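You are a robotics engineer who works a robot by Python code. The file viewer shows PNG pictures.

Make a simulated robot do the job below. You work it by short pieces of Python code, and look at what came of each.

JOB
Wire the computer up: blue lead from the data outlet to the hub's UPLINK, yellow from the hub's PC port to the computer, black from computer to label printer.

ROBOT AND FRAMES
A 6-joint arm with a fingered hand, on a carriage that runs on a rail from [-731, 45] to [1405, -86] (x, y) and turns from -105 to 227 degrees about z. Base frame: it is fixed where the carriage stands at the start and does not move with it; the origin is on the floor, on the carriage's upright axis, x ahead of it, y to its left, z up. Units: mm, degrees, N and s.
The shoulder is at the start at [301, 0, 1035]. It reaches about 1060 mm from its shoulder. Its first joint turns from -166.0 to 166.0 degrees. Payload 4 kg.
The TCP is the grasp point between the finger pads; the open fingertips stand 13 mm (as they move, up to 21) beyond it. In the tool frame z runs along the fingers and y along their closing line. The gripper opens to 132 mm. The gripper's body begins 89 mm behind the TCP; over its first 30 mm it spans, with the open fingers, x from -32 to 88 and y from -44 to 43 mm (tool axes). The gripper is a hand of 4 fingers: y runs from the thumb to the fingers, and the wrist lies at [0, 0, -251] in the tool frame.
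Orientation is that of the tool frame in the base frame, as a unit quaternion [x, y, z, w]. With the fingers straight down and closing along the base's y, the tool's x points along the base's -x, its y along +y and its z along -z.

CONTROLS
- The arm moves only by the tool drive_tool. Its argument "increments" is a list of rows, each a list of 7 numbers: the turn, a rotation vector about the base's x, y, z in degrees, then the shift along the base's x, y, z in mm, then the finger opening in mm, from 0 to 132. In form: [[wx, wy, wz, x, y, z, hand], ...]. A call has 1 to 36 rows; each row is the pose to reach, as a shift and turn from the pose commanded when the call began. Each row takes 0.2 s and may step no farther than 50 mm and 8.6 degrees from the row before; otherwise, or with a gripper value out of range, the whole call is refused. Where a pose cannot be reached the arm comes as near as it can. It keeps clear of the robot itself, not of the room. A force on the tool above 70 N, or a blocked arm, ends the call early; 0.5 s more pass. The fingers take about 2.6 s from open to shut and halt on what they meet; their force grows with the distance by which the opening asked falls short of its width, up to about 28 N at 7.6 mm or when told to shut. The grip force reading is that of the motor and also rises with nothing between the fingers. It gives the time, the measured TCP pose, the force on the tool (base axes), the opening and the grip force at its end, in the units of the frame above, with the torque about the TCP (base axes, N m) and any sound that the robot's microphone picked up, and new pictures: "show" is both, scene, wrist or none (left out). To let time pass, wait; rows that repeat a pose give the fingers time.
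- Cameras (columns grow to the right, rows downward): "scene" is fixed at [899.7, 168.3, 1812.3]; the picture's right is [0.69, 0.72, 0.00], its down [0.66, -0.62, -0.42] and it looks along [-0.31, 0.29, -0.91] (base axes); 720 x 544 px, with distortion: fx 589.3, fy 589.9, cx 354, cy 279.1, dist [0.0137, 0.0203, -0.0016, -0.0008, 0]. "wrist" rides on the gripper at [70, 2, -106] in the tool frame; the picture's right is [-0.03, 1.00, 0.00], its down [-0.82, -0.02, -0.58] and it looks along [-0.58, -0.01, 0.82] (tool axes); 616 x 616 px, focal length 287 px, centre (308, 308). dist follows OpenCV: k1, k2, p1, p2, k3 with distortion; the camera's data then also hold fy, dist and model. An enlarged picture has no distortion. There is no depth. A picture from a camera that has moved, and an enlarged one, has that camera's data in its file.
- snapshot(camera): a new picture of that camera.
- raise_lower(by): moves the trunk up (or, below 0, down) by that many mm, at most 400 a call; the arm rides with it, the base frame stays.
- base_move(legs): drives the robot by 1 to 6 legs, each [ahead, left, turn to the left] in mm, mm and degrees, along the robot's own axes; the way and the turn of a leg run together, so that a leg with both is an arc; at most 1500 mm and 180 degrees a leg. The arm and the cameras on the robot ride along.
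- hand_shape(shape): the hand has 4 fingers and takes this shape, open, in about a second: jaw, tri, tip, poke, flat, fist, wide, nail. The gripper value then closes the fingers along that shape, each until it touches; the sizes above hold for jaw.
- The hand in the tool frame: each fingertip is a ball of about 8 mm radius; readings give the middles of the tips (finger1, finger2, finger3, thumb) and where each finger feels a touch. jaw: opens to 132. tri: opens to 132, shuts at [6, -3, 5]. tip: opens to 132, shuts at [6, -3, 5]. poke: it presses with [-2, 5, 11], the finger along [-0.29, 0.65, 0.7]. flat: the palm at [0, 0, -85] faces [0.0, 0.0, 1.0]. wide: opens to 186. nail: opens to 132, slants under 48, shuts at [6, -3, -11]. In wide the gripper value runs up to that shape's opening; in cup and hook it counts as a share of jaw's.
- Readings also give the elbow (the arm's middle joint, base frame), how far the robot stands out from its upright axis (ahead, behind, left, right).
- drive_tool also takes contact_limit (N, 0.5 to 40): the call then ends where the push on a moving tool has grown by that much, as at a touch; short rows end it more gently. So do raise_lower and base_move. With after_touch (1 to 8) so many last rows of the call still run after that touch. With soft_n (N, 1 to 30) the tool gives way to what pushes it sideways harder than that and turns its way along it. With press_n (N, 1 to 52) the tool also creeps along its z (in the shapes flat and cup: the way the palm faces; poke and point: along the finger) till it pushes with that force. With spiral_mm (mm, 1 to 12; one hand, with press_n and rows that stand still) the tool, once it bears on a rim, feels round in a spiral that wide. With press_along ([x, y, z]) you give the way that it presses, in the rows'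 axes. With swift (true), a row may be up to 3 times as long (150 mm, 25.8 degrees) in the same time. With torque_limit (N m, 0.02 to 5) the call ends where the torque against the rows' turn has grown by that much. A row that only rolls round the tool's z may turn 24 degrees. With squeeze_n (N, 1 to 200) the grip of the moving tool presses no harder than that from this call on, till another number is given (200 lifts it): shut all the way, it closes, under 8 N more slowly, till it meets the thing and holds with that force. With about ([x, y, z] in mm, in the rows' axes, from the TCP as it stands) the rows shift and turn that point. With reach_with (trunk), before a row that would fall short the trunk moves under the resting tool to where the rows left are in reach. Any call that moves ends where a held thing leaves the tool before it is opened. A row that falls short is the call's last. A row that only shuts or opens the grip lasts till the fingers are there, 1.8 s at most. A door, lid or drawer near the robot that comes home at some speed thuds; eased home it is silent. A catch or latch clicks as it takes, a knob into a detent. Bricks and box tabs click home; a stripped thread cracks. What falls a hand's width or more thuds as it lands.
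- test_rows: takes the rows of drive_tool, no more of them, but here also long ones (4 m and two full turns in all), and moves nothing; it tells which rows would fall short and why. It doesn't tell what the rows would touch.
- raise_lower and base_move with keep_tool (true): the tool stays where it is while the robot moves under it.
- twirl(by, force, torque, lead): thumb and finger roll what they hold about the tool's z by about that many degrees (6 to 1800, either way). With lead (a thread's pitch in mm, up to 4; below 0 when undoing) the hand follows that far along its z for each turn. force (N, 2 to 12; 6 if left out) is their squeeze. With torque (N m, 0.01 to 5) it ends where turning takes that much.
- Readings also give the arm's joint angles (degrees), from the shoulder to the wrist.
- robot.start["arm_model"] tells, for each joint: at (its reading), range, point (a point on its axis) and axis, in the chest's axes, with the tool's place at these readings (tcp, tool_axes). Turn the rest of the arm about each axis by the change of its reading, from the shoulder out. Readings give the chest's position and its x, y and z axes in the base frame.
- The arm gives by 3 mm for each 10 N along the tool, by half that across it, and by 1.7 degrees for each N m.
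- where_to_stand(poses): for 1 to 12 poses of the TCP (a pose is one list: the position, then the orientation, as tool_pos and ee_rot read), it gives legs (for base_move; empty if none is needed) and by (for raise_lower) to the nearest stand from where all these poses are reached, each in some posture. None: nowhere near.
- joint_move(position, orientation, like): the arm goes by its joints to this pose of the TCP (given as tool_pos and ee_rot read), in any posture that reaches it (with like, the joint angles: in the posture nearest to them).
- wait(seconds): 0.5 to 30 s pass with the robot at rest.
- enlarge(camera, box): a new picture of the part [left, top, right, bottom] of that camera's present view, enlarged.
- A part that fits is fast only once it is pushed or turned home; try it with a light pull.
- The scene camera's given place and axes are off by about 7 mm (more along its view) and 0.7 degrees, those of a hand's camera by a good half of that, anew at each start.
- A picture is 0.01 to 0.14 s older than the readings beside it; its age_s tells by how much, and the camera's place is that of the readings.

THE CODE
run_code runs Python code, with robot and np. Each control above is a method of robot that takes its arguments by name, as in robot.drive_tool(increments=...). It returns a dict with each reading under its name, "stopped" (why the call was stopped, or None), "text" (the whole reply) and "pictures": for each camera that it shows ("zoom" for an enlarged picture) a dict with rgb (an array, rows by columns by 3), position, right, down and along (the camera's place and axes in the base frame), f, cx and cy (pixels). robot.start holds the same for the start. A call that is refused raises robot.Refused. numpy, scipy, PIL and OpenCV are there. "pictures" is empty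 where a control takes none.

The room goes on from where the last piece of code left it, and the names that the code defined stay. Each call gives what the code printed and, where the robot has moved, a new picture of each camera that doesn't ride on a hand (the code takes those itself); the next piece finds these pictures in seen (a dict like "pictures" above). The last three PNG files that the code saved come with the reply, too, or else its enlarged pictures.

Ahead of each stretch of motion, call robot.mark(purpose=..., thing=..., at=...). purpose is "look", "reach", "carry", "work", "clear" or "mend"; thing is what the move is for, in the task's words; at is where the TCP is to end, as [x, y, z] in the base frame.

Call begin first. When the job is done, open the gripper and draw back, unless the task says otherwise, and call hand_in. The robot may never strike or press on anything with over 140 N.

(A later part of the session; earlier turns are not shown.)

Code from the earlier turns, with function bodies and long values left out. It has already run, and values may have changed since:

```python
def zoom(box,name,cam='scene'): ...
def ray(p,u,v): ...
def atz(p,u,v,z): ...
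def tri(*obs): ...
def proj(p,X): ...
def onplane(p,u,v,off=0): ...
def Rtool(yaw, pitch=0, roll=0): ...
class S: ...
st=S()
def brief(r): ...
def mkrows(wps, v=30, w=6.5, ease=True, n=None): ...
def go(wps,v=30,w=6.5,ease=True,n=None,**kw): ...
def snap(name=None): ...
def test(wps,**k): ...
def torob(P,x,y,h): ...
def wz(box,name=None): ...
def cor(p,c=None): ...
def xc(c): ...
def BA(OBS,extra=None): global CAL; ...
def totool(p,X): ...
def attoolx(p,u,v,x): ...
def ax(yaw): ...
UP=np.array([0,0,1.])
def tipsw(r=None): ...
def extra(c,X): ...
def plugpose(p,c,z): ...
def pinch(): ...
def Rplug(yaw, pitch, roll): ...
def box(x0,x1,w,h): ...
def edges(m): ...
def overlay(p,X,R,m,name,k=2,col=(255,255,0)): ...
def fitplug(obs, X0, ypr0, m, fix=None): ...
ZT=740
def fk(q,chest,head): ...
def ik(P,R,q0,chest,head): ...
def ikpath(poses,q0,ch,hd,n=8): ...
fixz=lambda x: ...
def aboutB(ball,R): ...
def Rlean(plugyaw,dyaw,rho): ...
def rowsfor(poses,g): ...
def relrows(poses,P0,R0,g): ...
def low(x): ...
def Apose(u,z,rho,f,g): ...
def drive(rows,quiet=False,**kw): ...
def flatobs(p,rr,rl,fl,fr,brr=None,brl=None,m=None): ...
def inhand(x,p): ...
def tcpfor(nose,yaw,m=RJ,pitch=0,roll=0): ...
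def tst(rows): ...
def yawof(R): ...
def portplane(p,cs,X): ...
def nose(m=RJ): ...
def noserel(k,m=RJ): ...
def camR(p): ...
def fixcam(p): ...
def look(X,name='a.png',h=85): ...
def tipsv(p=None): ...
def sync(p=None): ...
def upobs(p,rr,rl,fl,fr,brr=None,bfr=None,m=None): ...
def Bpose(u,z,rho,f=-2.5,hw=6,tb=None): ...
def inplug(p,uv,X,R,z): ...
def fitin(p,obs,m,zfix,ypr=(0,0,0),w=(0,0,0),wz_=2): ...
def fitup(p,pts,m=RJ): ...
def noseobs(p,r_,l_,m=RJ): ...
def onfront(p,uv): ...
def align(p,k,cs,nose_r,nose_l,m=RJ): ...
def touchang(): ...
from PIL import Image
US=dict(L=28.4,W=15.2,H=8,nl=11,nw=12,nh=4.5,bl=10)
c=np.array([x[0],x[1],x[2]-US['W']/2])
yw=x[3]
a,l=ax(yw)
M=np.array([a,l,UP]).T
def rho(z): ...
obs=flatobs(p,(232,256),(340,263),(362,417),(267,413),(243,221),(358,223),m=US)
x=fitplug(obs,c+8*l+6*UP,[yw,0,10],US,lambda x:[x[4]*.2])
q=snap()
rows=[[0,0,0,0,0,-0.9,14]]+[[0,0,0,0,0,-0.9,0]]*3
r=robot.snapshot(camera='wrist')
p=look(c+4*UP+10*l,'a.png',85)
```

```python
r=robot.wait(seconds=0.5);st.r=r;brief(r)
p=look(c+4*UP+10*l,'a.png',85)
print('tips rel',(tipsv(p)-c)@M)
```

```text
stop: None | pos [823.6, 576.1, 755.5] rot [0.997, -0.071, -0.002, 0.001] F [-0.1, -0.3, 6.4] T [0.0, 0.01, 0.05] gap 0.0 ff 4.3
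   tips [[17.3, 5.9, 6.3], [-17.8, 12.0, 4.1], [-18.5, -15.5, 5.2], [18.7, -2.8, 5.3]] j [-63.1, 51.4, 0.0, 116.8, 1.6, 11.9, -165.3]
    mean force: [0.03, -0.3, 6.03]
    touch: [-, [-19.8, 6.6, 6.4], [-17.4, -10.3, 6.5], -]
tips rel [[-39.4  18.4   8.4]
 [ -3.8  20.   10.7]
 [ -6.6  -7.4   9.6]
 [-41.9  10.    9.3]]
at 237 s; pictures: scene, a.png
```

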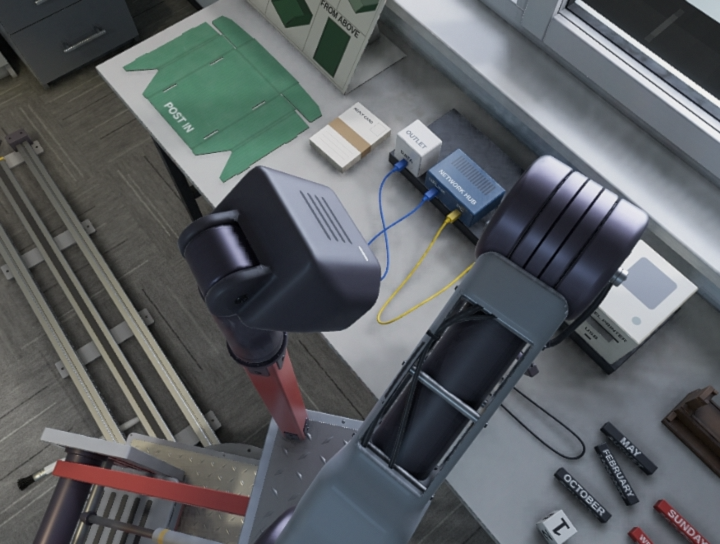

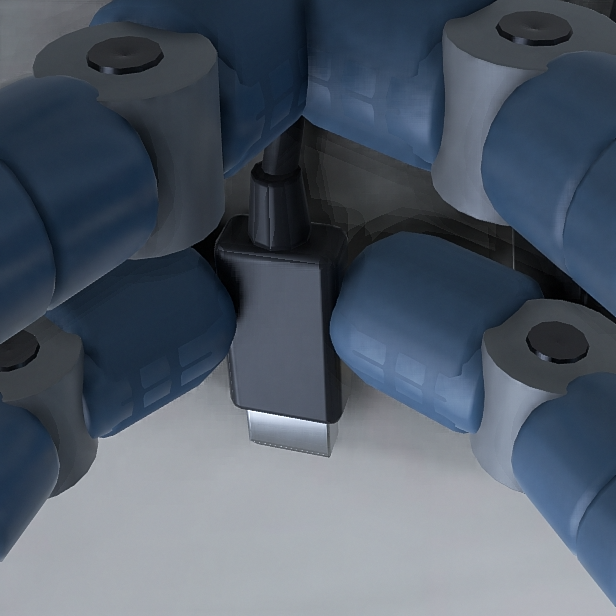

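```python
obs=flatobs(p,(216,251),(322,262),(331,423),(235,407),(233,216),(346,226),m=US)
x=fitplug(obs,c+8*l+6*UP,[yw,0,10],US,lambda x:[x[4]*.2])
print((x[:3]-c)@M, totool(p,x[:3]))
overlay(p,x[:3],Rplug(*x[3:]),US,'a.png')
print(r['text'])
```

```text
fit [800.6 580.  746.8 174.8  -0.1  17.5] cost 8.8
[-0.8  6.9  6.6] [-22.5  -0.6   8.2]
time: 235.4
tool_pos: [823.6, 576.1, 755.5]
ee_rot: [0.997, -0.071, -0.002, 0.001]
wrist_force: [-0.1, -0.3, 6.4]
mean force: [0.03, -0.3, 6.03]
wrist_torque: [0.0, 0.01, 0.05]
finger_gap: 0.0
finger_force: 4.3
shape: jaw
fingertips: [[17.3, 5.9, 6.3], [-17.8, 12.0, 4.1], [-18.5, -15.5, 5.2], [18.7, -2.8, 5.3]]
touch: [-, [-19.8, 6.6, 6.4], [-17.4, -10.3, 6.5], -]
joint angles: [-63.1, 51.4, 0.0, 116.8, 1.6, 11.9, -165.3]
elbow: [840.6, 461.2, 1365.4]
trunk travel left (down, up): [-448.0, 180.0]
robot x, y, heading: [676.1, -42.1, 35.1]
stands out: [789.0, 1331.0, 1160.0, 759.0]
chest position: [891.0, 108.0, 1131.9]
chest axes: [[0.8187, 0.5742, 0.0001], [-0.5742, 0.8187, 0.0001], [0.0, -0.0001, 1.0]]
at 237 s; pictures: a.png
```

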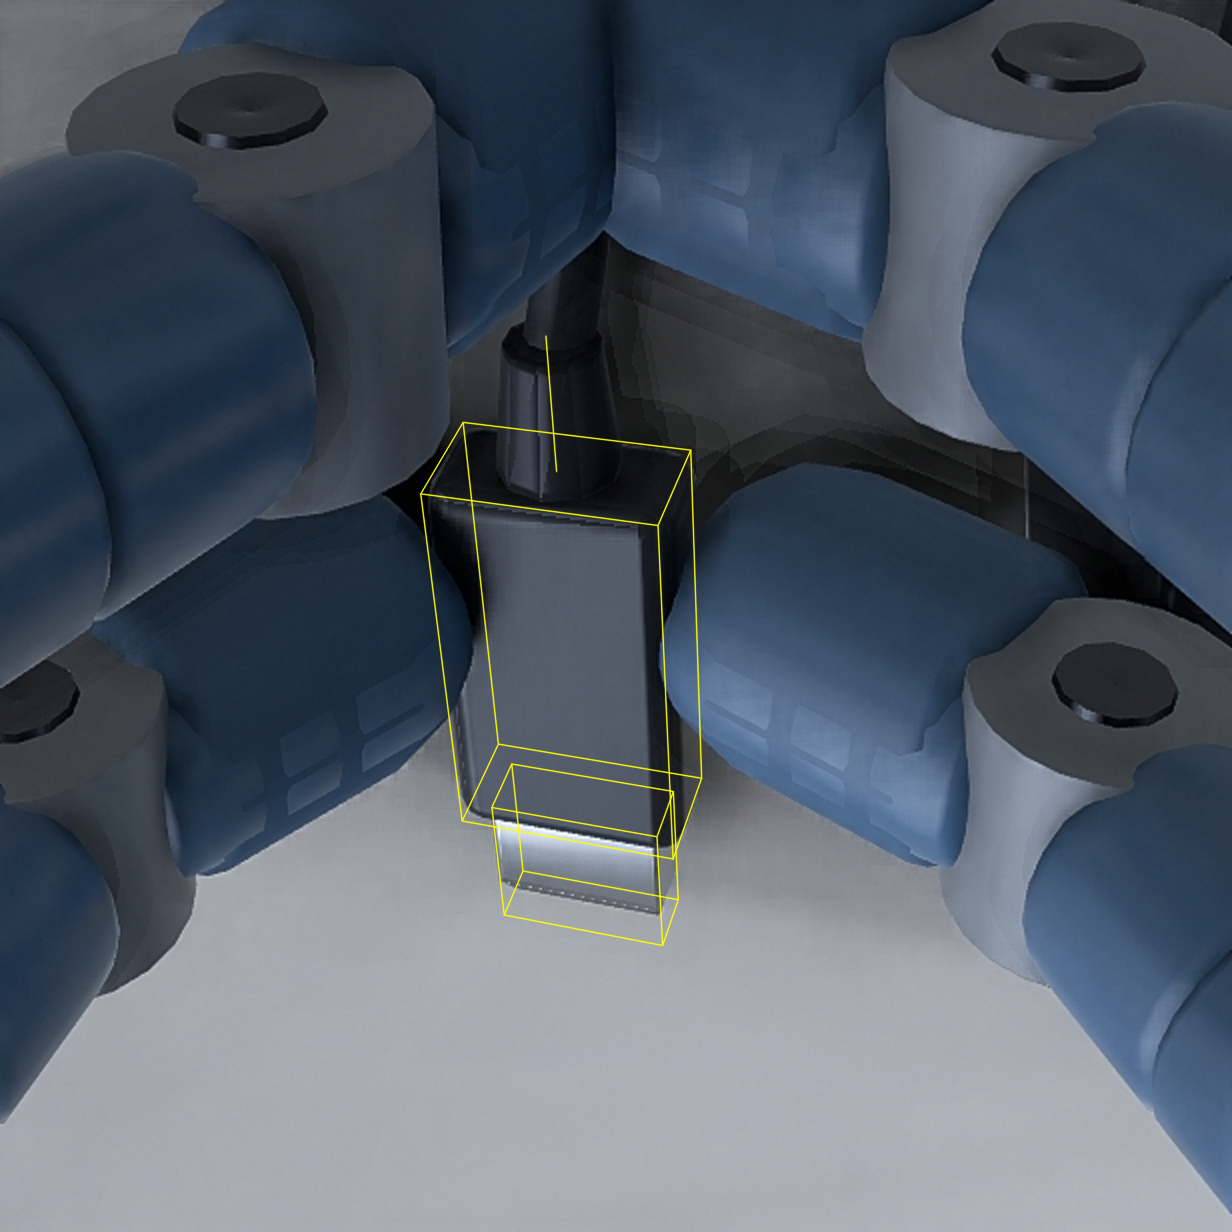

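```python
sync()
robot.mark(purpose='carry',thing='black lead plug to the computer USB port',at=[800,672,800])
rows=[[0,0,0,0,0,z,0] for z in (2,6,12,19,25)]
drive(rows);print(st.r.get('touch'))
p=look(st.p+st.R.apply([-22,0,8]),'a.png',85)
```

```text
stop: None | pos [823.1, 575.5, 778.1] rot [0.997, -0.071, -0.001, 0.002] F [0.1, 0.4, 0.1] T [-0.02, 0.0, -0.02] gap 0.0 ff 12.2
   tips [[17.7, 4.8, 6.5], [-17.8, 7.6, 3.3], [-18.4, -12.6, 5.4], [18.6, -1.7, 4.8]] j [-63.2, 48.3, 0.0, 117.7, 1.1, 14.1, -164.8]
    touch: [-, [-17.8, 4.3, 6.9], [-17.2, -10.9, 12.7], -]
    joints allow a turn about the tool's z of: [340.0, -10.0]
[None, [-17.8, 4.3, 6.9], [-17.2, -10.9, 12.7], None]
at 240 s; pictures: scene, a.png
```

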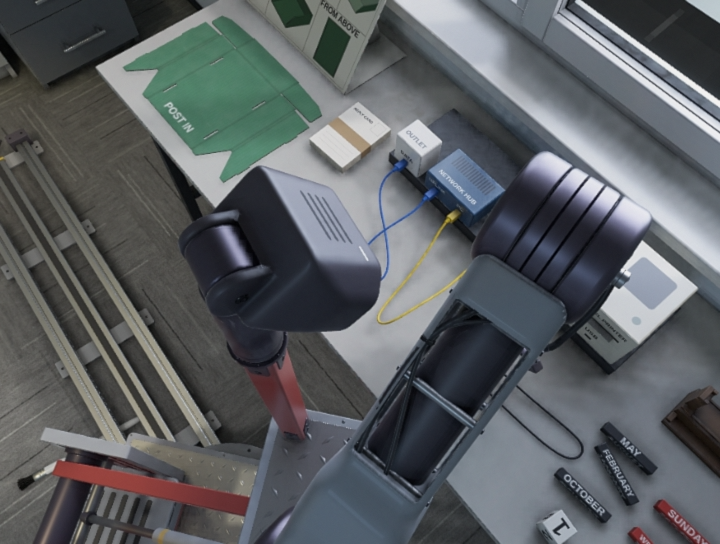

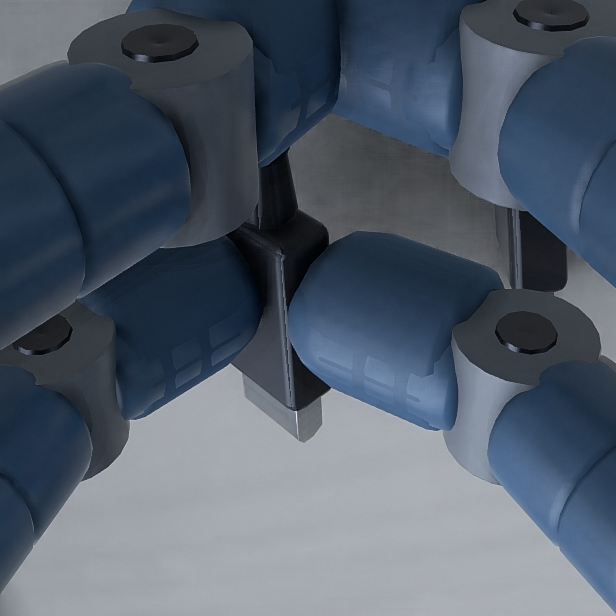

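```python
L_,W_,H_=US['L']/2-.45,US['W']/2-.45,US['H']/2-.45
obs=[(p,(-L_,W_,H_),(280,251)),(p,(L_,W_,H_),(293,411)),(p,(L_,-W_,H_),(233,366)),(p,(-L_,W_,-H_),(329,229)),(p,(L_,W_,-H_),(330,388))]
x=fitplug(obs,st.p+st.R.apply([-22,-2,9]),[yw,0,50],US,lambda x:[x[4]*.1])
print((x[:3]-c)@M, totool(p,x[:3]))
Rp=Rplug(*x[3:]);print('low edge',[(x[:3]+Rp.apply([s*14,-7.6,-4])-c)@M for s in(-1,1)]); print((tipsv(p)-c)@M)
overlay(p,x[:3],Rp,US,'a.png')
```

```text
fit [796.  584.5 762.5 173.6   3.4  50.4] cost 3.9
[ 3.9  2.4 22.4] [-27.1  -4.9  15.1]
low edge [array([-9.6,  2. , 13.2]), array([18.2, -0.7, 14.8])]
[[-39.2  17.8  30.8]
 [ -3.7  16.   34.2]
 [ -5.7  -4.1  32. ]
 [-41.   11.4  32.5]]
at 240 s; pictures: a.png
```

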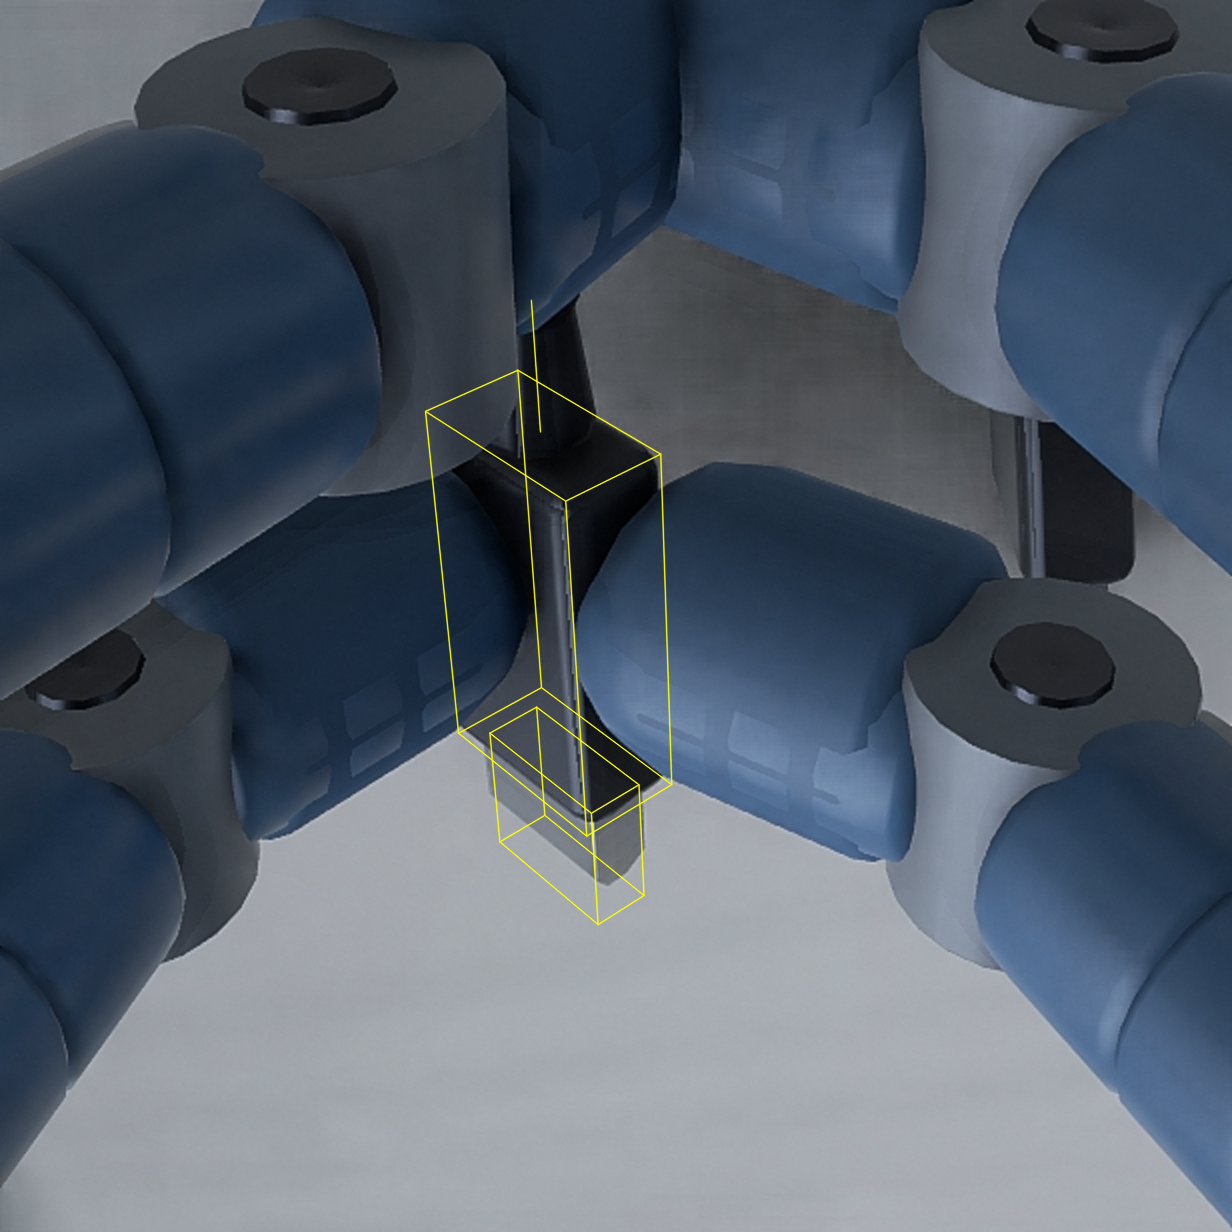

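```python
def rel(dl,dz,g,da=0): return [0,0,0]+list(dl*l+dz*UP+da*a)+[g]
robot.mark(purpose='mend',thing='black lead plug: lay it flat for a nail pinch',at=[float(v) for v in st.p-4*l-20*UP])
rows=[rel(-4,-4,0),rel(-9,-9,0),rel(-12,-14,0),rel(-12,-17,0),rel(-10.5,-18,8),rel(-8.5,-19,15),rel(-6,-20,19),rel(-4,-20.5,21)]
drive(rows);print(st.r.get('touch'))
p=look(st.p+st.R.apply([-22,0,8]),'a.png',85)
print((tipsv(p)-c)@M)
```

```text
stop: None | pos [821.7, 579.6, 757.3] rot [0.997, -0.071, -0.002, 0.002] F [0.6, 0.8, 0.3] T [-0.05, 0.0, 0.02] gap 20.0 ff 0.1
   tips [[18.1, 18.0, 4.5], [-17.6, 17.9, 5.7], [-18.2, -19.0, 4.3], [17.9, -18.2, 5.1]] j [-63.1, 51.1, 0.0, 116.3, 1.4, 12.7, -165.1]
    joints allow a turn about the tool's z of: [340.0, -10.0]
None
[[-38.2  27.   12.8]
 [ -2.8  22.4  11.8]
 [ -6.9 -14.3  13. ]
 [-42.6  -8.9  12.1]]
at 243 s; pictures: scene, a.png
```

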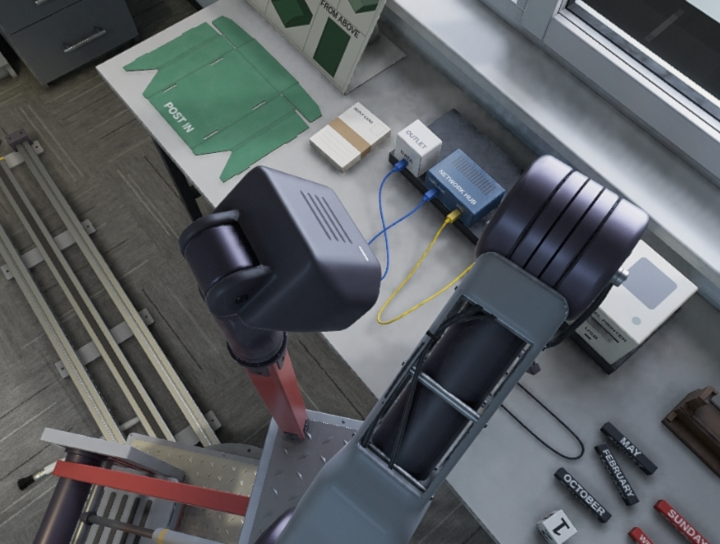

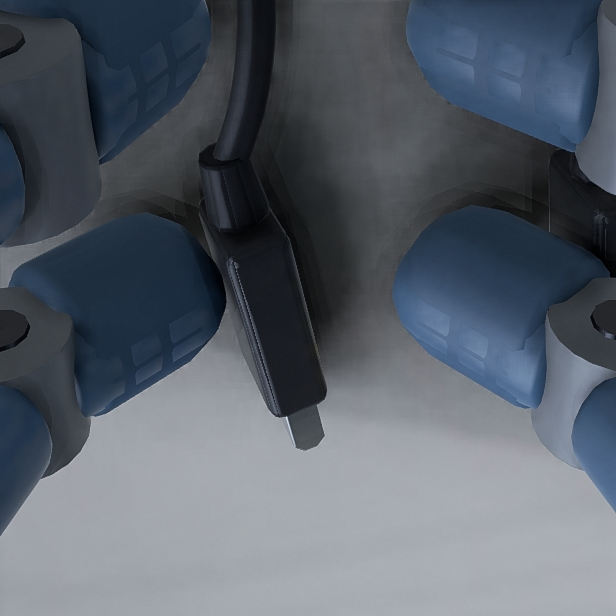

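```python
pts=[(231,264),(287,240),(326,397),(277,417),(199,205),None]
x=fitup(p,pts,US)
K2=x.copy()
robot.mark(purpose='mend',thing='black lead plug: change to the nail pinch',at=[float(v) for v in st.p+20*a+36*UP-6*l])
rows=[rel(-2,4,24),rel(-4,13,34,3),rel(-5,25,44,11),rel(-6,33,54,18),rel(-6,36,64,20)]
drive(rows)
r=robot.hand_shape(shape='nail');st.r=r;st.g=132;print(r['text'])
q=snap();Image.fromarray(q['rgb']).save('b.png')
```

```text
fit [799.4 588.9 747.8 183.2  -0.7  75.1] cost 39.4
  B rel [-3.3 24.4 11.8] A rel [ -7.4 -12.3  13. ]
stop: None | pos [802.9, 586.1, 795.0] rot [0.997, -0.071, -0.001, 0.002] F [1.0, 1.1, -0.2] T [0.0, 0.04, -0.01] gap 54.9 ff 0.2
   tips [[18.6, 35.1, 6.2], [-18.1, 34.7, 4.8], [-17.3, -34.7, 4.5], [17.7, -36.3, 5.3]] j [-65.3, 46.9, 0.0, 115.9, 0.9, 17.3, -162.4]
    joints allow a turn about the tool's z of: [330.0, -10.0]
time: 245.0
tool_pos: [803.0, 586.2, 794.9]
ee_rot: [0.997, -0.071, -0.001, 0.002]
wrist_force: [0.5, -0.4, 0.0]
wrist_torque: [-0.01, -0.01, 0.01]
finger_gap: 131.2
finger_force: 0.0
shape: nail
fingertips: [[17.4, 73.3, 6.0], [-17.6, 72.9, 6.5], [-18.4, -73.6, 6.2], [17.9, -72.6, 6.1]]
joint angles: [-65.3, 46.9, 0.0, 115.9, 0.9, 17.3, -162.5]
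elbow: [830.5, 440.5, 1391.9]
trunk travel left (down, up): [-448.0, 180.0]
robot x, y, heading: [676.1, -42.1, 35.1]
stands out: [789.0, 1331.0, 1160.0, 759.0]
chest position: [891.1, 108.1, 1131.9]
chest axes: [[0.8188, 0.5741, 0.0], [-0.5741, 0.8188, 0.0], [0.0, 0.0, 1.0]]
at 245 s; pictures: scene, b.png
```

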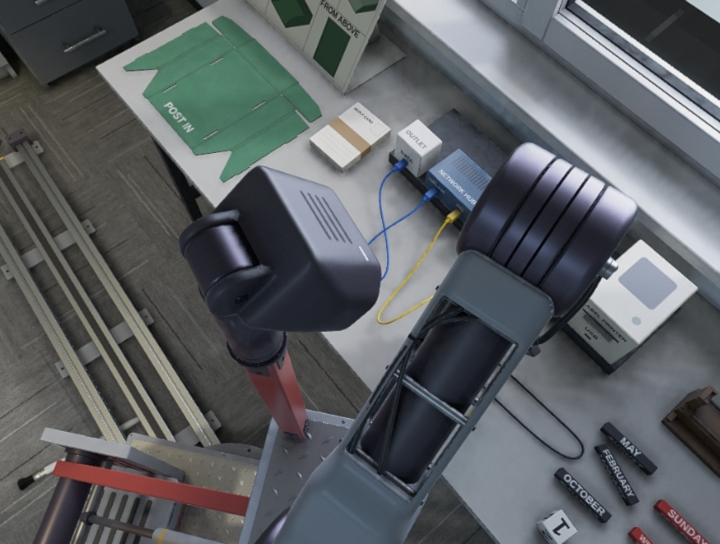

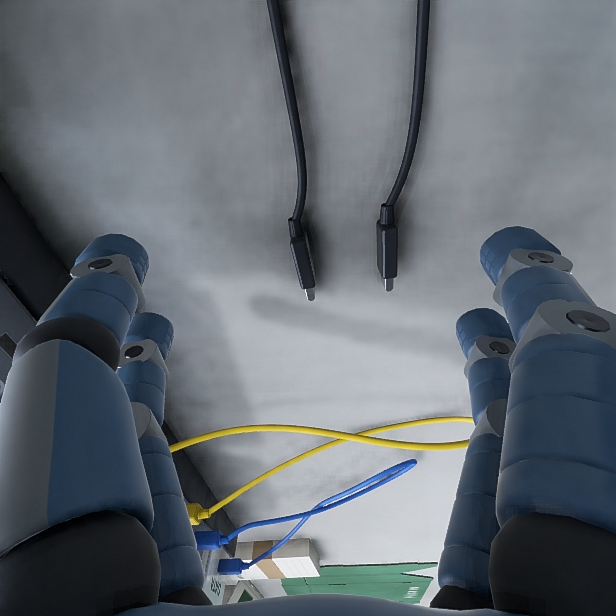

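```python
rows=[[0,0,0,0,0,0,20]]*2
drive(rows)
q=snap();Image.fromarray(q['rgb']).save('b.png')
```

```text
stop: None | pos [803.0, 586.2, 794.9] rot [0.997, -0.071, -0.001, 0.002] F [0.6, -0.6, -0.2] T [0.02, 0.01, -0.01] gap 19.9 ff 0.0
   tips [[17.7, 17.2, -11.2], [-17.7, 17.3, -10.8], [-17.7, -17.7, -11.1], [18.0, -17.2, -11.2]] j [-65.3, 46.9, 0.0, 115.9, 0.9, 17.3, -162.5]
    mean force: [-0.07, 0.07, -0.04]
    joints allow a turn about the tool's z of: [330.0, -10.0]
at 248 s; pictures: scene, b.png
```

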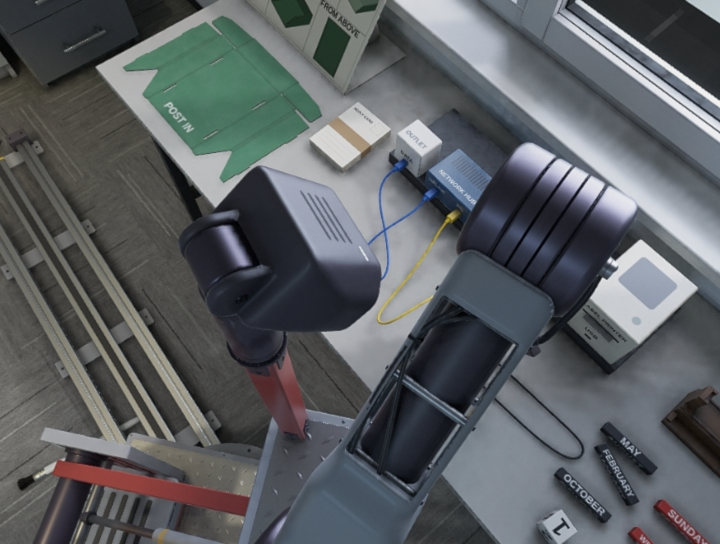

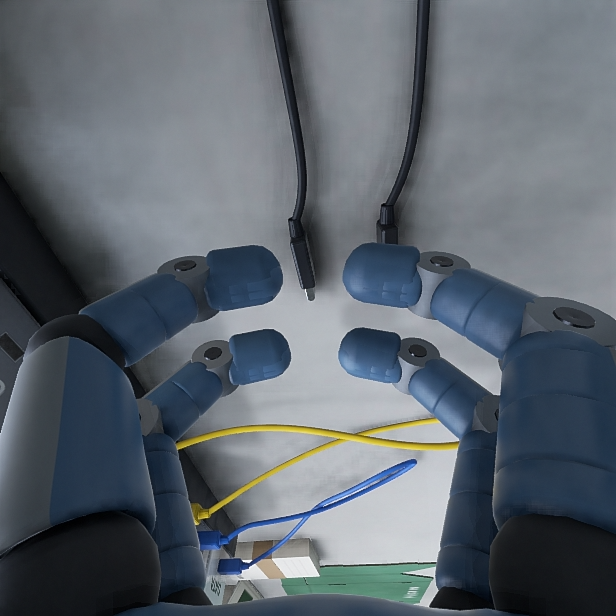

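```python
q=snap()
def ray_tool(p,u,v):
    pc=cor(p);d=np.array(pc['along'])+(u-pc['cx'])/pc['f']*np.array(pc['right'])+(v-pc['cy'])/pc['f']*np.array(pc['down'])
    return p['tR'].inv().apply(np.array(pc['position'])-p['tp']),p['tR'].inv().apply(d)
def two(p,uv1,uv2):
    o,d1=ray_tool(p,*uv1);_,d2=ray_tool(p,*uv2)
    t=np.linalg.lstsq(np.c_[d1,-d2],np.array([36,0,0]),rcond=None)[0];return o+t[0]*d1,o+t[1]*d2
print('nail shape hubs',two(q,(441,261),(418,351)),two(q,(186,265),(212,353)))
print('jaw hubs (gap 21)',two(q,(422,252),(401,339)),two(q,(221,259),(237,341)))
z=fixcam(wz([220,210,460,450],'a.png'))
```

```text
nail shape hubs (array([ 29.2,  37.2, -19.7]), array([ -6.8,  37.7, -20. ])) (array([ 29.1, -37.9, -20.1]), array([ -6.9, -37.8, -20.1]))
jaw hubs (gap 21) (array([ 29.3,  33.5, -13.7]), array([ -6.6,  33.2, -13.5])) (array([ 26.2, -30.6, -10.2]), array([ -9.8, -31.1, -10.3]))
at 248 s; pictures: a.png
```

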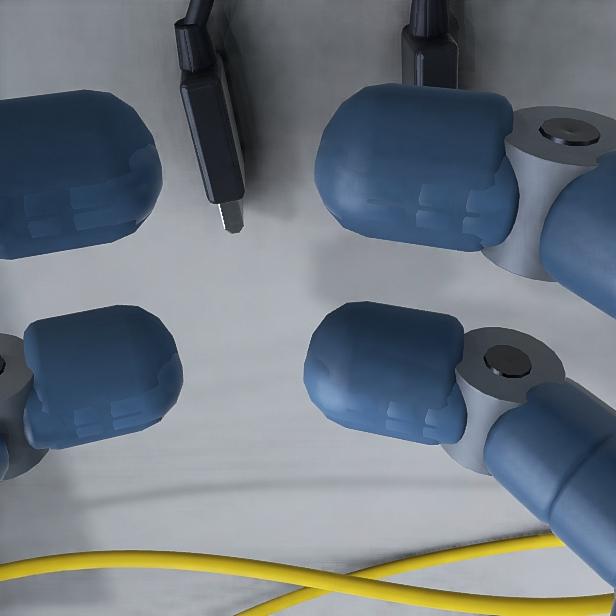

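```python
p=look(np.array([800,588,750.]),'a.png',55)
p1=look(np.array([810,545,750.]),'b.png',55)
st.v=p
```

```text
at 248 s; pictures: a.png, b.png
```

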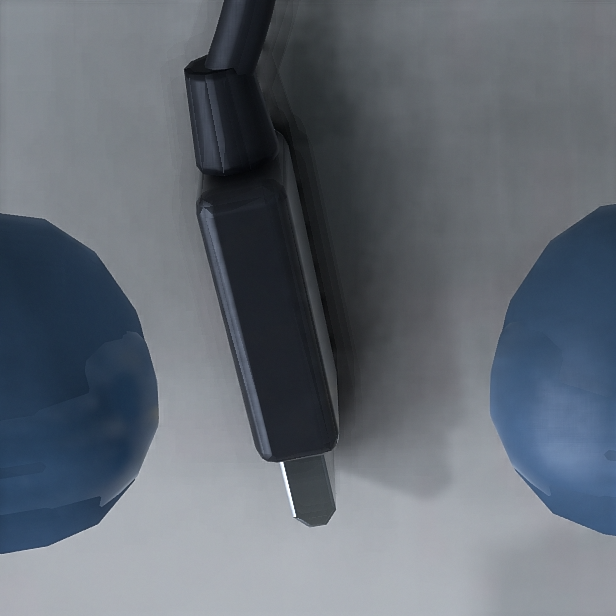

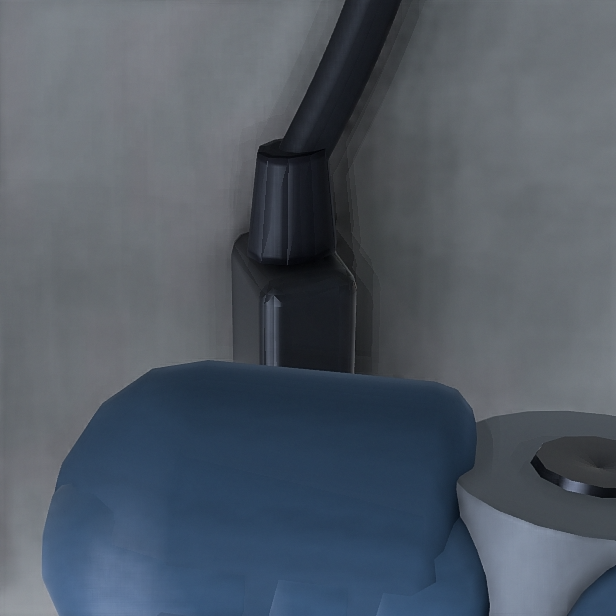

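```python
obs=upobs(p,(199,203),(286,188),(337,452),(261,464),m=US)+[(p,(-L_,-W_,-H_),(285,130))]
x=fitplug(obs,[800,589,747.6],[181,0,90],US,lambda x:[(x[2]-747.6)*1.5,x[4]*.5,(x[5]-90)*.5])
overlay(p,x[:3],Rplug(*x[3:]),US,'a.png',k=1)
c=np.array([x[0],x[1],ZT]);yw=x[3];a,l=ax(yw);M=np.array([a,l,UP]).T
TA=np.array([-17.7,-15.,-11.1])
DY=-6
def Apose(v,z,f=-3,hw=4,rho=0,ta=None):
    R=Rlean(yw,DY,rho);return (c+f*a-(hw+v)*l+z*UP-R.apply(TA if ta is None else ta),R)
sync()
wps=[Apose(2,45)+(15,),Apose(2,27)+(15,)]
rows=mkrows(wps,v=14);print(len(rows),tst(rows),wps[-1][0])
```

```text
fit [800.7 591.3 748.2 181.4   0.7  90.4] cost 4.8
5 every row is in reach [820.  581.  755.9]
at 248 s; pictures: scene, a.png
```

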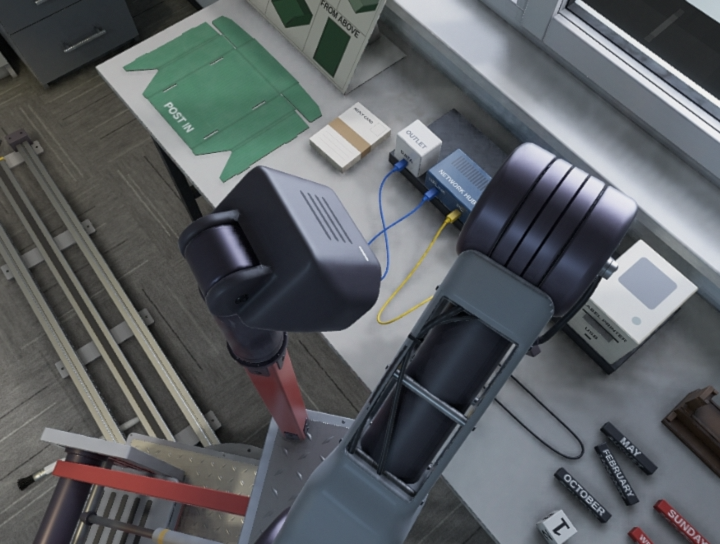

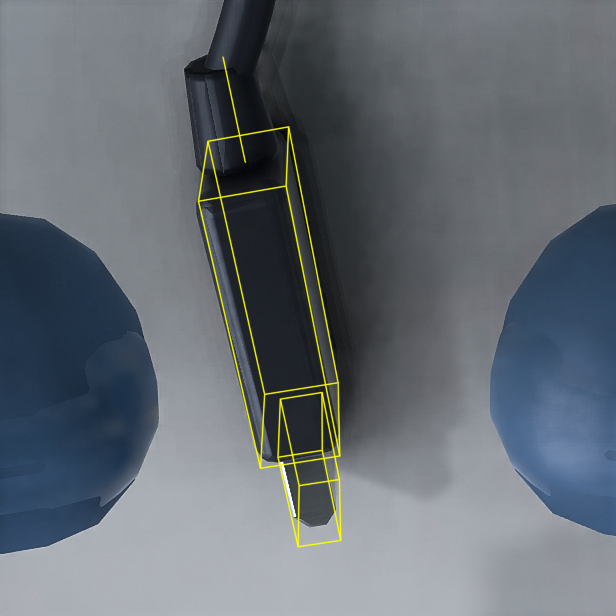

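```python
US['nl']=9
TA=np.array([-17.7,-15.9,-11.1])
robot.mark(purpose='reach',thing='black lead plug for the computer',at=[float(v) for v in Apose(2,23)[0]])
wps=[Apose(2,42)+(17,),Apose(2,28)+(17,)]
rows=mkrows(wps,v=14)+rowsfor([Apose(2,z) for z in (26,24.5,23.2)],17)
drive(rows);print(st.r.get('touch'))
p=look(c+8*UP,'a.png',85)
print((tipsv(p)-c)@M)
```

```text
stop: None | pos [820.6, 579.6, 751.5] rot [0.999, -0.04, 0.0, -0.002] F [-0.2, -0.2, 2.5] T [0.05, 0.02, 0.01] gap 17.5 ff 0.1
   tips [[18.2, 15.5, -11.1], [-17.7, 15.7, -11.2], [-18.5, -16.4, -11.4], [18.3, -15.6, -10.7]] j [-63.6, 51.9, 0.0, 116.1, -0.1, 11.9, -166.6]
    touch: [-, -, [-17.8, -12.9, -4.1], -]
    joints allow a turn about the tool's z of: [340.0, 0.0]
[None, None, [-17.8, -12.9, -4.1], None]
[[-35.5  29.7  22.6]
 [  0.3  26.1  22.7]
 [ -2.3  -5.9  23. ]
 [-38.8  -1.3  22.3]]
at 250 s; pictures: scene, a.png
```

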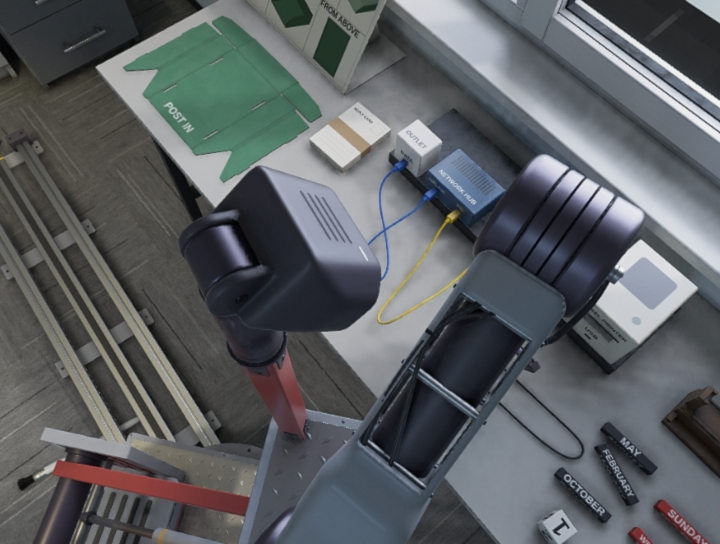

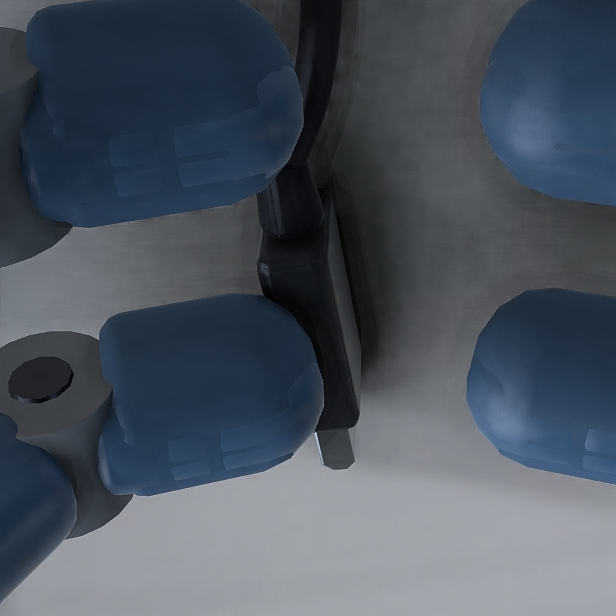

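```python
robot.mark(purpose='work',thing='black lead plug: roll it flat and pinch it',at=[float(v) for v in Apose(22.5,8)[0]])
PA=[(3.3,22.8),(4.8,22.6),(7.2,22.1),(9.7,21.2),(12,19.9),(14,18.2),(15.9,16.4),(18,14.5)]
rows=rowsfor([Apose(v,z) for v,z in PA],17)
drive(rows);print(st.r.get('touch'))
p=look(c+5*UP-8*l,'a.png',85)
print((tipsv(p)-c)@M)
```

```text
stop: None | pos [820.0, 594.6, 743.2] rot [0.999, -0.04, 0.001, -0.001] F [0.9, 1.1, -0.2] T [0.0, -0.03, -0.04] gap 17.5 ff 0.0
   tips [[18.2, 15.5, -11.1], [-17.7, 15.7, -11.2], [-18.3, -16.9, -11.1], [18.3, -15.6, -10.7]] j [-63.3, 53.8, 0.0, 112.8, -0.3, 13.3, -166.7]
    joints allow a turn about the tool's z of: [340.0, 0.0]
None
[[-35.2  14.2  14.1]
 [  0.5  10.6  14.1]
 [ -2.4 -21.9  14.1]
 [-38.6 -16.8  13.7]]
at 252 s; pictures: scene, a.png
```

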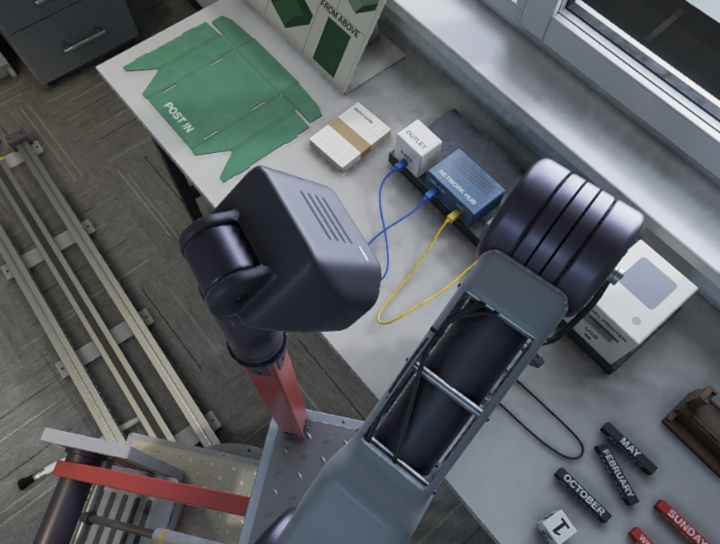

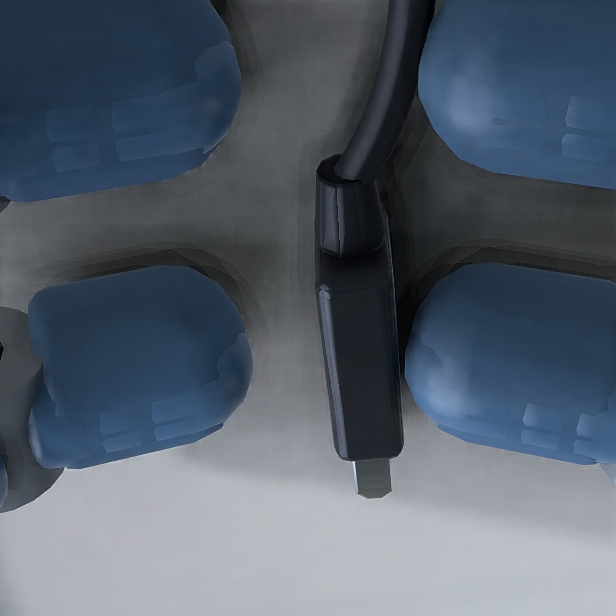

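```python
s=robot.snapshot(camera='scene')['pictures']['scene']
for uv in [(487,255),(470,268),(450,285),(430,300),(410,312),(395,319),(383,322),(378,312),(388,292),(400,272),(420,248),(440,225)]:
    print(uv,atz(cor(s),*uv,743),atz(cor(s),*uv,770))
print()
for uv in [(172,448),(215,434),(260,428),(300,430),(340,436),(380,443),(420,447),(468,444)]:
    print(uv,atz(cor(q),*uv,743),atz(cor(q),*uv,770))
print()
for uv in [(300,205),(298,150),(287,80),(273,0),(395,200),(412,150),(420,80),(424,0)]:
    print(uv,atz(cor(q),*uv,742.3))
zz=zoom([340,190,520,370],'a.png')
```

```text
(487, 255) [691.1 740.7 743. ] [696.4 726.2 770. ]
(470, 268) [687.1 693.9 743. ] [692.6 680.6 770. ]
(450, 285) [685.2 637.2 743. ] [690.6 625.3 770. ]
(430, 300) [680.3 585.1 743. ] [685.9 574.5 770. ]
(410, 312) [671.2 538.6 743. ] [677.  529.2 770. ]
(395, 319) [661.5 507.2 743. ] [667.6 498.6 770. ]
(383, 322) [650.1 486.  743. ] [656.5 477.9 770. ]
(378, 312) [628.7 493.4 743. ] [635.6 485.1 770. ]
(388, 292) [611.9 537.1 743. ] [619.3 527.8 770. ]
(400, 272) [597.4 585.2 743. ] [605.  574.7 770. ]
(420, 248) [587.  653.3 743. ] [595. 641. 770.]
(440, 225) [578.  722.2 743. ] [586.2 708.1 770. ]

(172, 448) [620.9 752.  743. ] [666.3 720.3 770. ]
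(215, 434) [637.7 702.2 743. ] [680.  679.6 770. ]
(260, 428) [640.7 658.6 743. ] [682.4 643.9 770. ]
(300, 430) [631.9 623.5 743. ] [675.3 615.1 770. ]
(340, 436) [616.4 588.4 743. ] [662.6 586.5 770. ]
(380, 443) [598.4 551.8 743. ] [647.9 556.6 770. ]
(420, 447) [585.1 513.7 743. ] [637.  525.4 770. ]
(468, 444) [583.5 468.7 743. ] [635.7 488.6 770. ]

(300, 205) [829.1 588.6 742.3]
(298, 150) [853.5 585.3 742.3]
(287, 80) [878.9 585.2 742.3]
(273, 0) [902.  585.7 742.3]
(395, 200) [824.  541.1 742.3]
(412, 150) [845.3 533.8 742.3]
(420, 80) [870.4 531.8 742.3]
(424, 0) [893.3 531.8 742.3]
at 252 s; pictures: a.png
```

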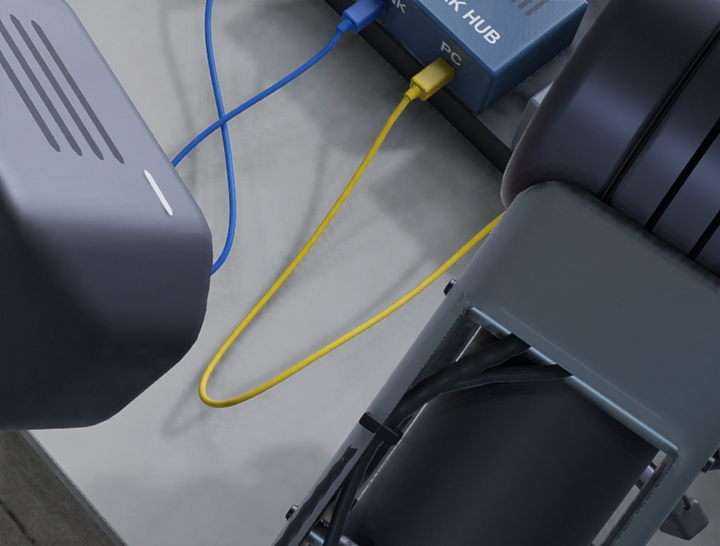

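```python
robot.mark(purpose='mend',thing='black lead plug: change back to the jaw',at=[float(v) for v in st.p+[0,-4,48]])
rows=[[0,0,0,0,-1,5,20],[0,0,0,0,-2,16,20],[0,0,0,0,-3,30,26],[0,0,0,0,-4,42,36],[0,0,0,0,-4,48,46]]
drive(rows,quiet=True)
r=robot.hand_shape(shape='jaw');st.r=r;st.g=132;brief(r)
p=look(np.array([802,592,750.]),'a.png',45)
p1=look(np.array([802,545,750.]),'b.png',45)
```

```text
stop: None | pos [818.5, 592.7, 791.3] rot [0.999, -0.04, 0.0, -0.001] F [-0.4, 0.0, 0.0] T [-0.03, -0.01, 0.0] gap 127.7 ff 0.0
   tips [[18.1, 73.7, 4.4], [-18.5, 72.9, 5.0], [-19.1, -74.5, 5.8], [17.8, -72.9, 5.6]] j [-63.5, 47.4, 0.0, 115.4, -0.2, 17.1, -166.6]
at 254 s; pictures: scene, a.png, b.png
```

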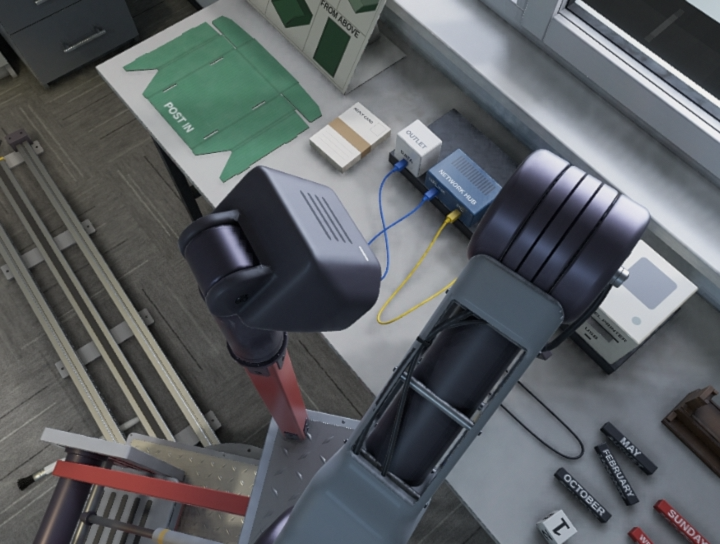

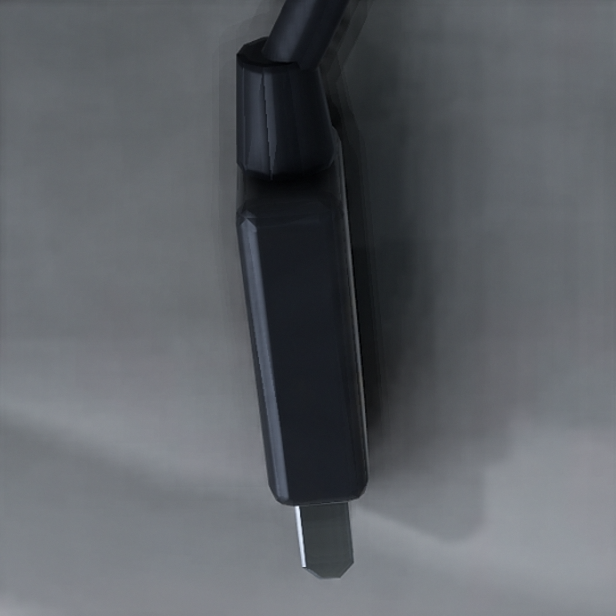

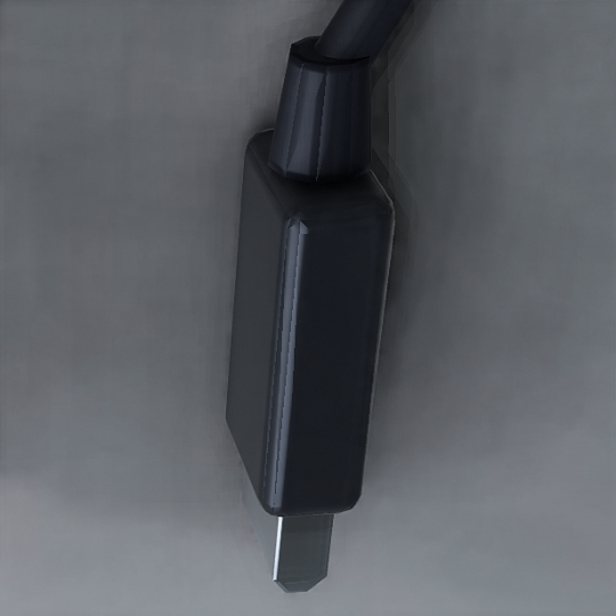

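```python
fixu=lambda x:[(x[2]-747.6)*1.5,x[4]*.5,(x[5]-90)*.5]
K2=fitplug(upobs(p,(239,212),(342,204),(367,498),(277,505),m=US)+[(p,(-L_,-W_,-H_),(339,130))],[800,590,747.6],[180,0,90],US,fixu)
K1=fitplug(upobs(p1,(292,217),(393,208),(357,510),(268,517),(247,138),(226,420),m=US),[800,545,747.6],[180,0,90],US,fixu)
c=np.array([K2[0],K2[1],ZT]);yw=K2[3];a,l=ax(yw);M=np.array([a,l,UP]).T
DY=171.8-yw;print(DY)
TB=np.array([-18.0,15.2,5.0])
sync()
P0,R0=Bpose(1.3,27,23,f=-4,hw=4)
wps=[(P0+np.array([-2,0,17]),Rlean(yw,DY,18),24),(P0,R0,14)]
rows=mkrows(wps,v=22,w=6.5);print(len(rows),tst(rows),P0)
robot.mark(purpose='reach',thing='black lead plug for the computer',at=[float(v) for v in P0])
drive(rows)
p=look(c+8*UP,'a.png',85)
```

```text
fit [800.  592.9 747.8 180.2   1.6  91.2] cost 3.6
fit [799.7 545.9 748.  179.9   0.3  88.9] cost 2.2
-8.390875222173918
15 every row is in reach [824.  601.1 766.8]
stop: None | pos [824.6, 600.8, 765.2] rot [0.977, -0.071, 0.013, 0.199] F [0.1, -0.5, -0.3] T [0.01, 0.02, -0.01] gap 14.2 ff 0.1
   tips [[17.3, 5.9, 0.7], [-17.1, 7.4, 1.6], [-18.2, -6.3, 0.8], [17.6, -9.1, 1.4]] j [-61.3, 59.7, 0.0, 93.0, 3.4, 50.2, -168.0]
    joints allow a turn about the tool's z of: [340.0, 0.0]
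at 258 s; pictures: scene, a.png
```

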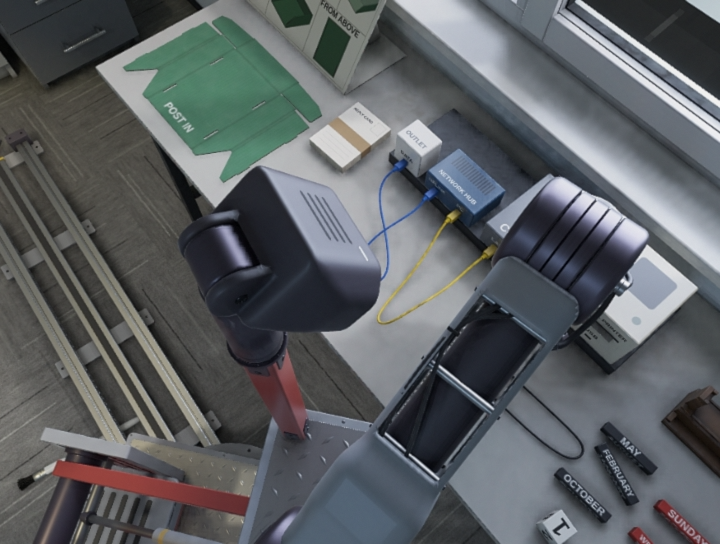

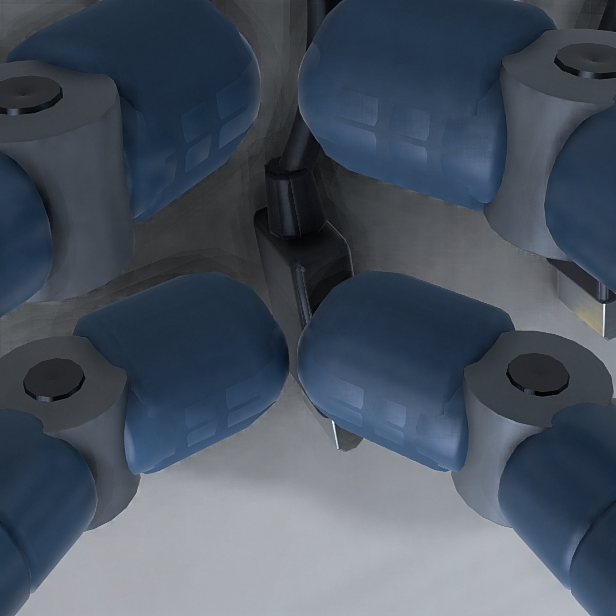

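```python
print(st.r['text'])
r=robot.wait(seconds=0.5);st.r=r;brief(r)
p=look(c+8*UP,'a.png',85)
```

```text
time: 257.9
tool_pos: [824.6, 600.8, 765.2]
ee_rot: [0.977, -0.071, 0.013, 0.199]
wrist_force: [0.1, -0.5, -0.3]
wrist_torque: [0.01, 0.02, -0.01]
finger_gap: 14.2
finger_force: 0.1
shape: jaw
fingertips: [[17.3, 5.9, 0.7], [-17.1, 7.4, 1.6], [-18.2, -6.3, 0.8], [17.6, -9.1, 1.4]]
joint angles: [-61.3, 59.7, 0.0, 93.0, 3.4, 50.2, -168.0]
elbow: [848.5, 493.1, 1309.8]
joints allow a turn about the tool's z of: [340.0, 0.0]
trunk travel left (down, up): [-448.0, 180.0]
robot x, y, heading: [676.1, -42.1, 35.1]
stands out: [789.0, 1331.0, 1160.0, 759.0]
chest position: [891.0, 108.1, 1131.9]
chest axes: [[0.8188, 0.5741, 0.0], [-0.5741, 0.8188, 0.0], [0.0, 0.0, 1.0]]
stop: None | pos [824.5, 600.8, 765.3] rot [0.977, -0.072, 0.013, 0.198] F [-1.0, -0.1, -0.4] T [0.01, 0.0, 0.0] gap 12.5 ff 0.0
   tips [[17.7, 15.4, 5.3], [-18.3, 16.0, 5.8], [-17.4, -14.2, 5.8], [17.8, -15.3, 5.1]] j [-61.3, 59.6, 0.0, 93.1, 3.4, 50.1, -168.0]
    mean force: [-0.12, 0.52, 0.46]
at 258 s; pictures: scene, a.png
```

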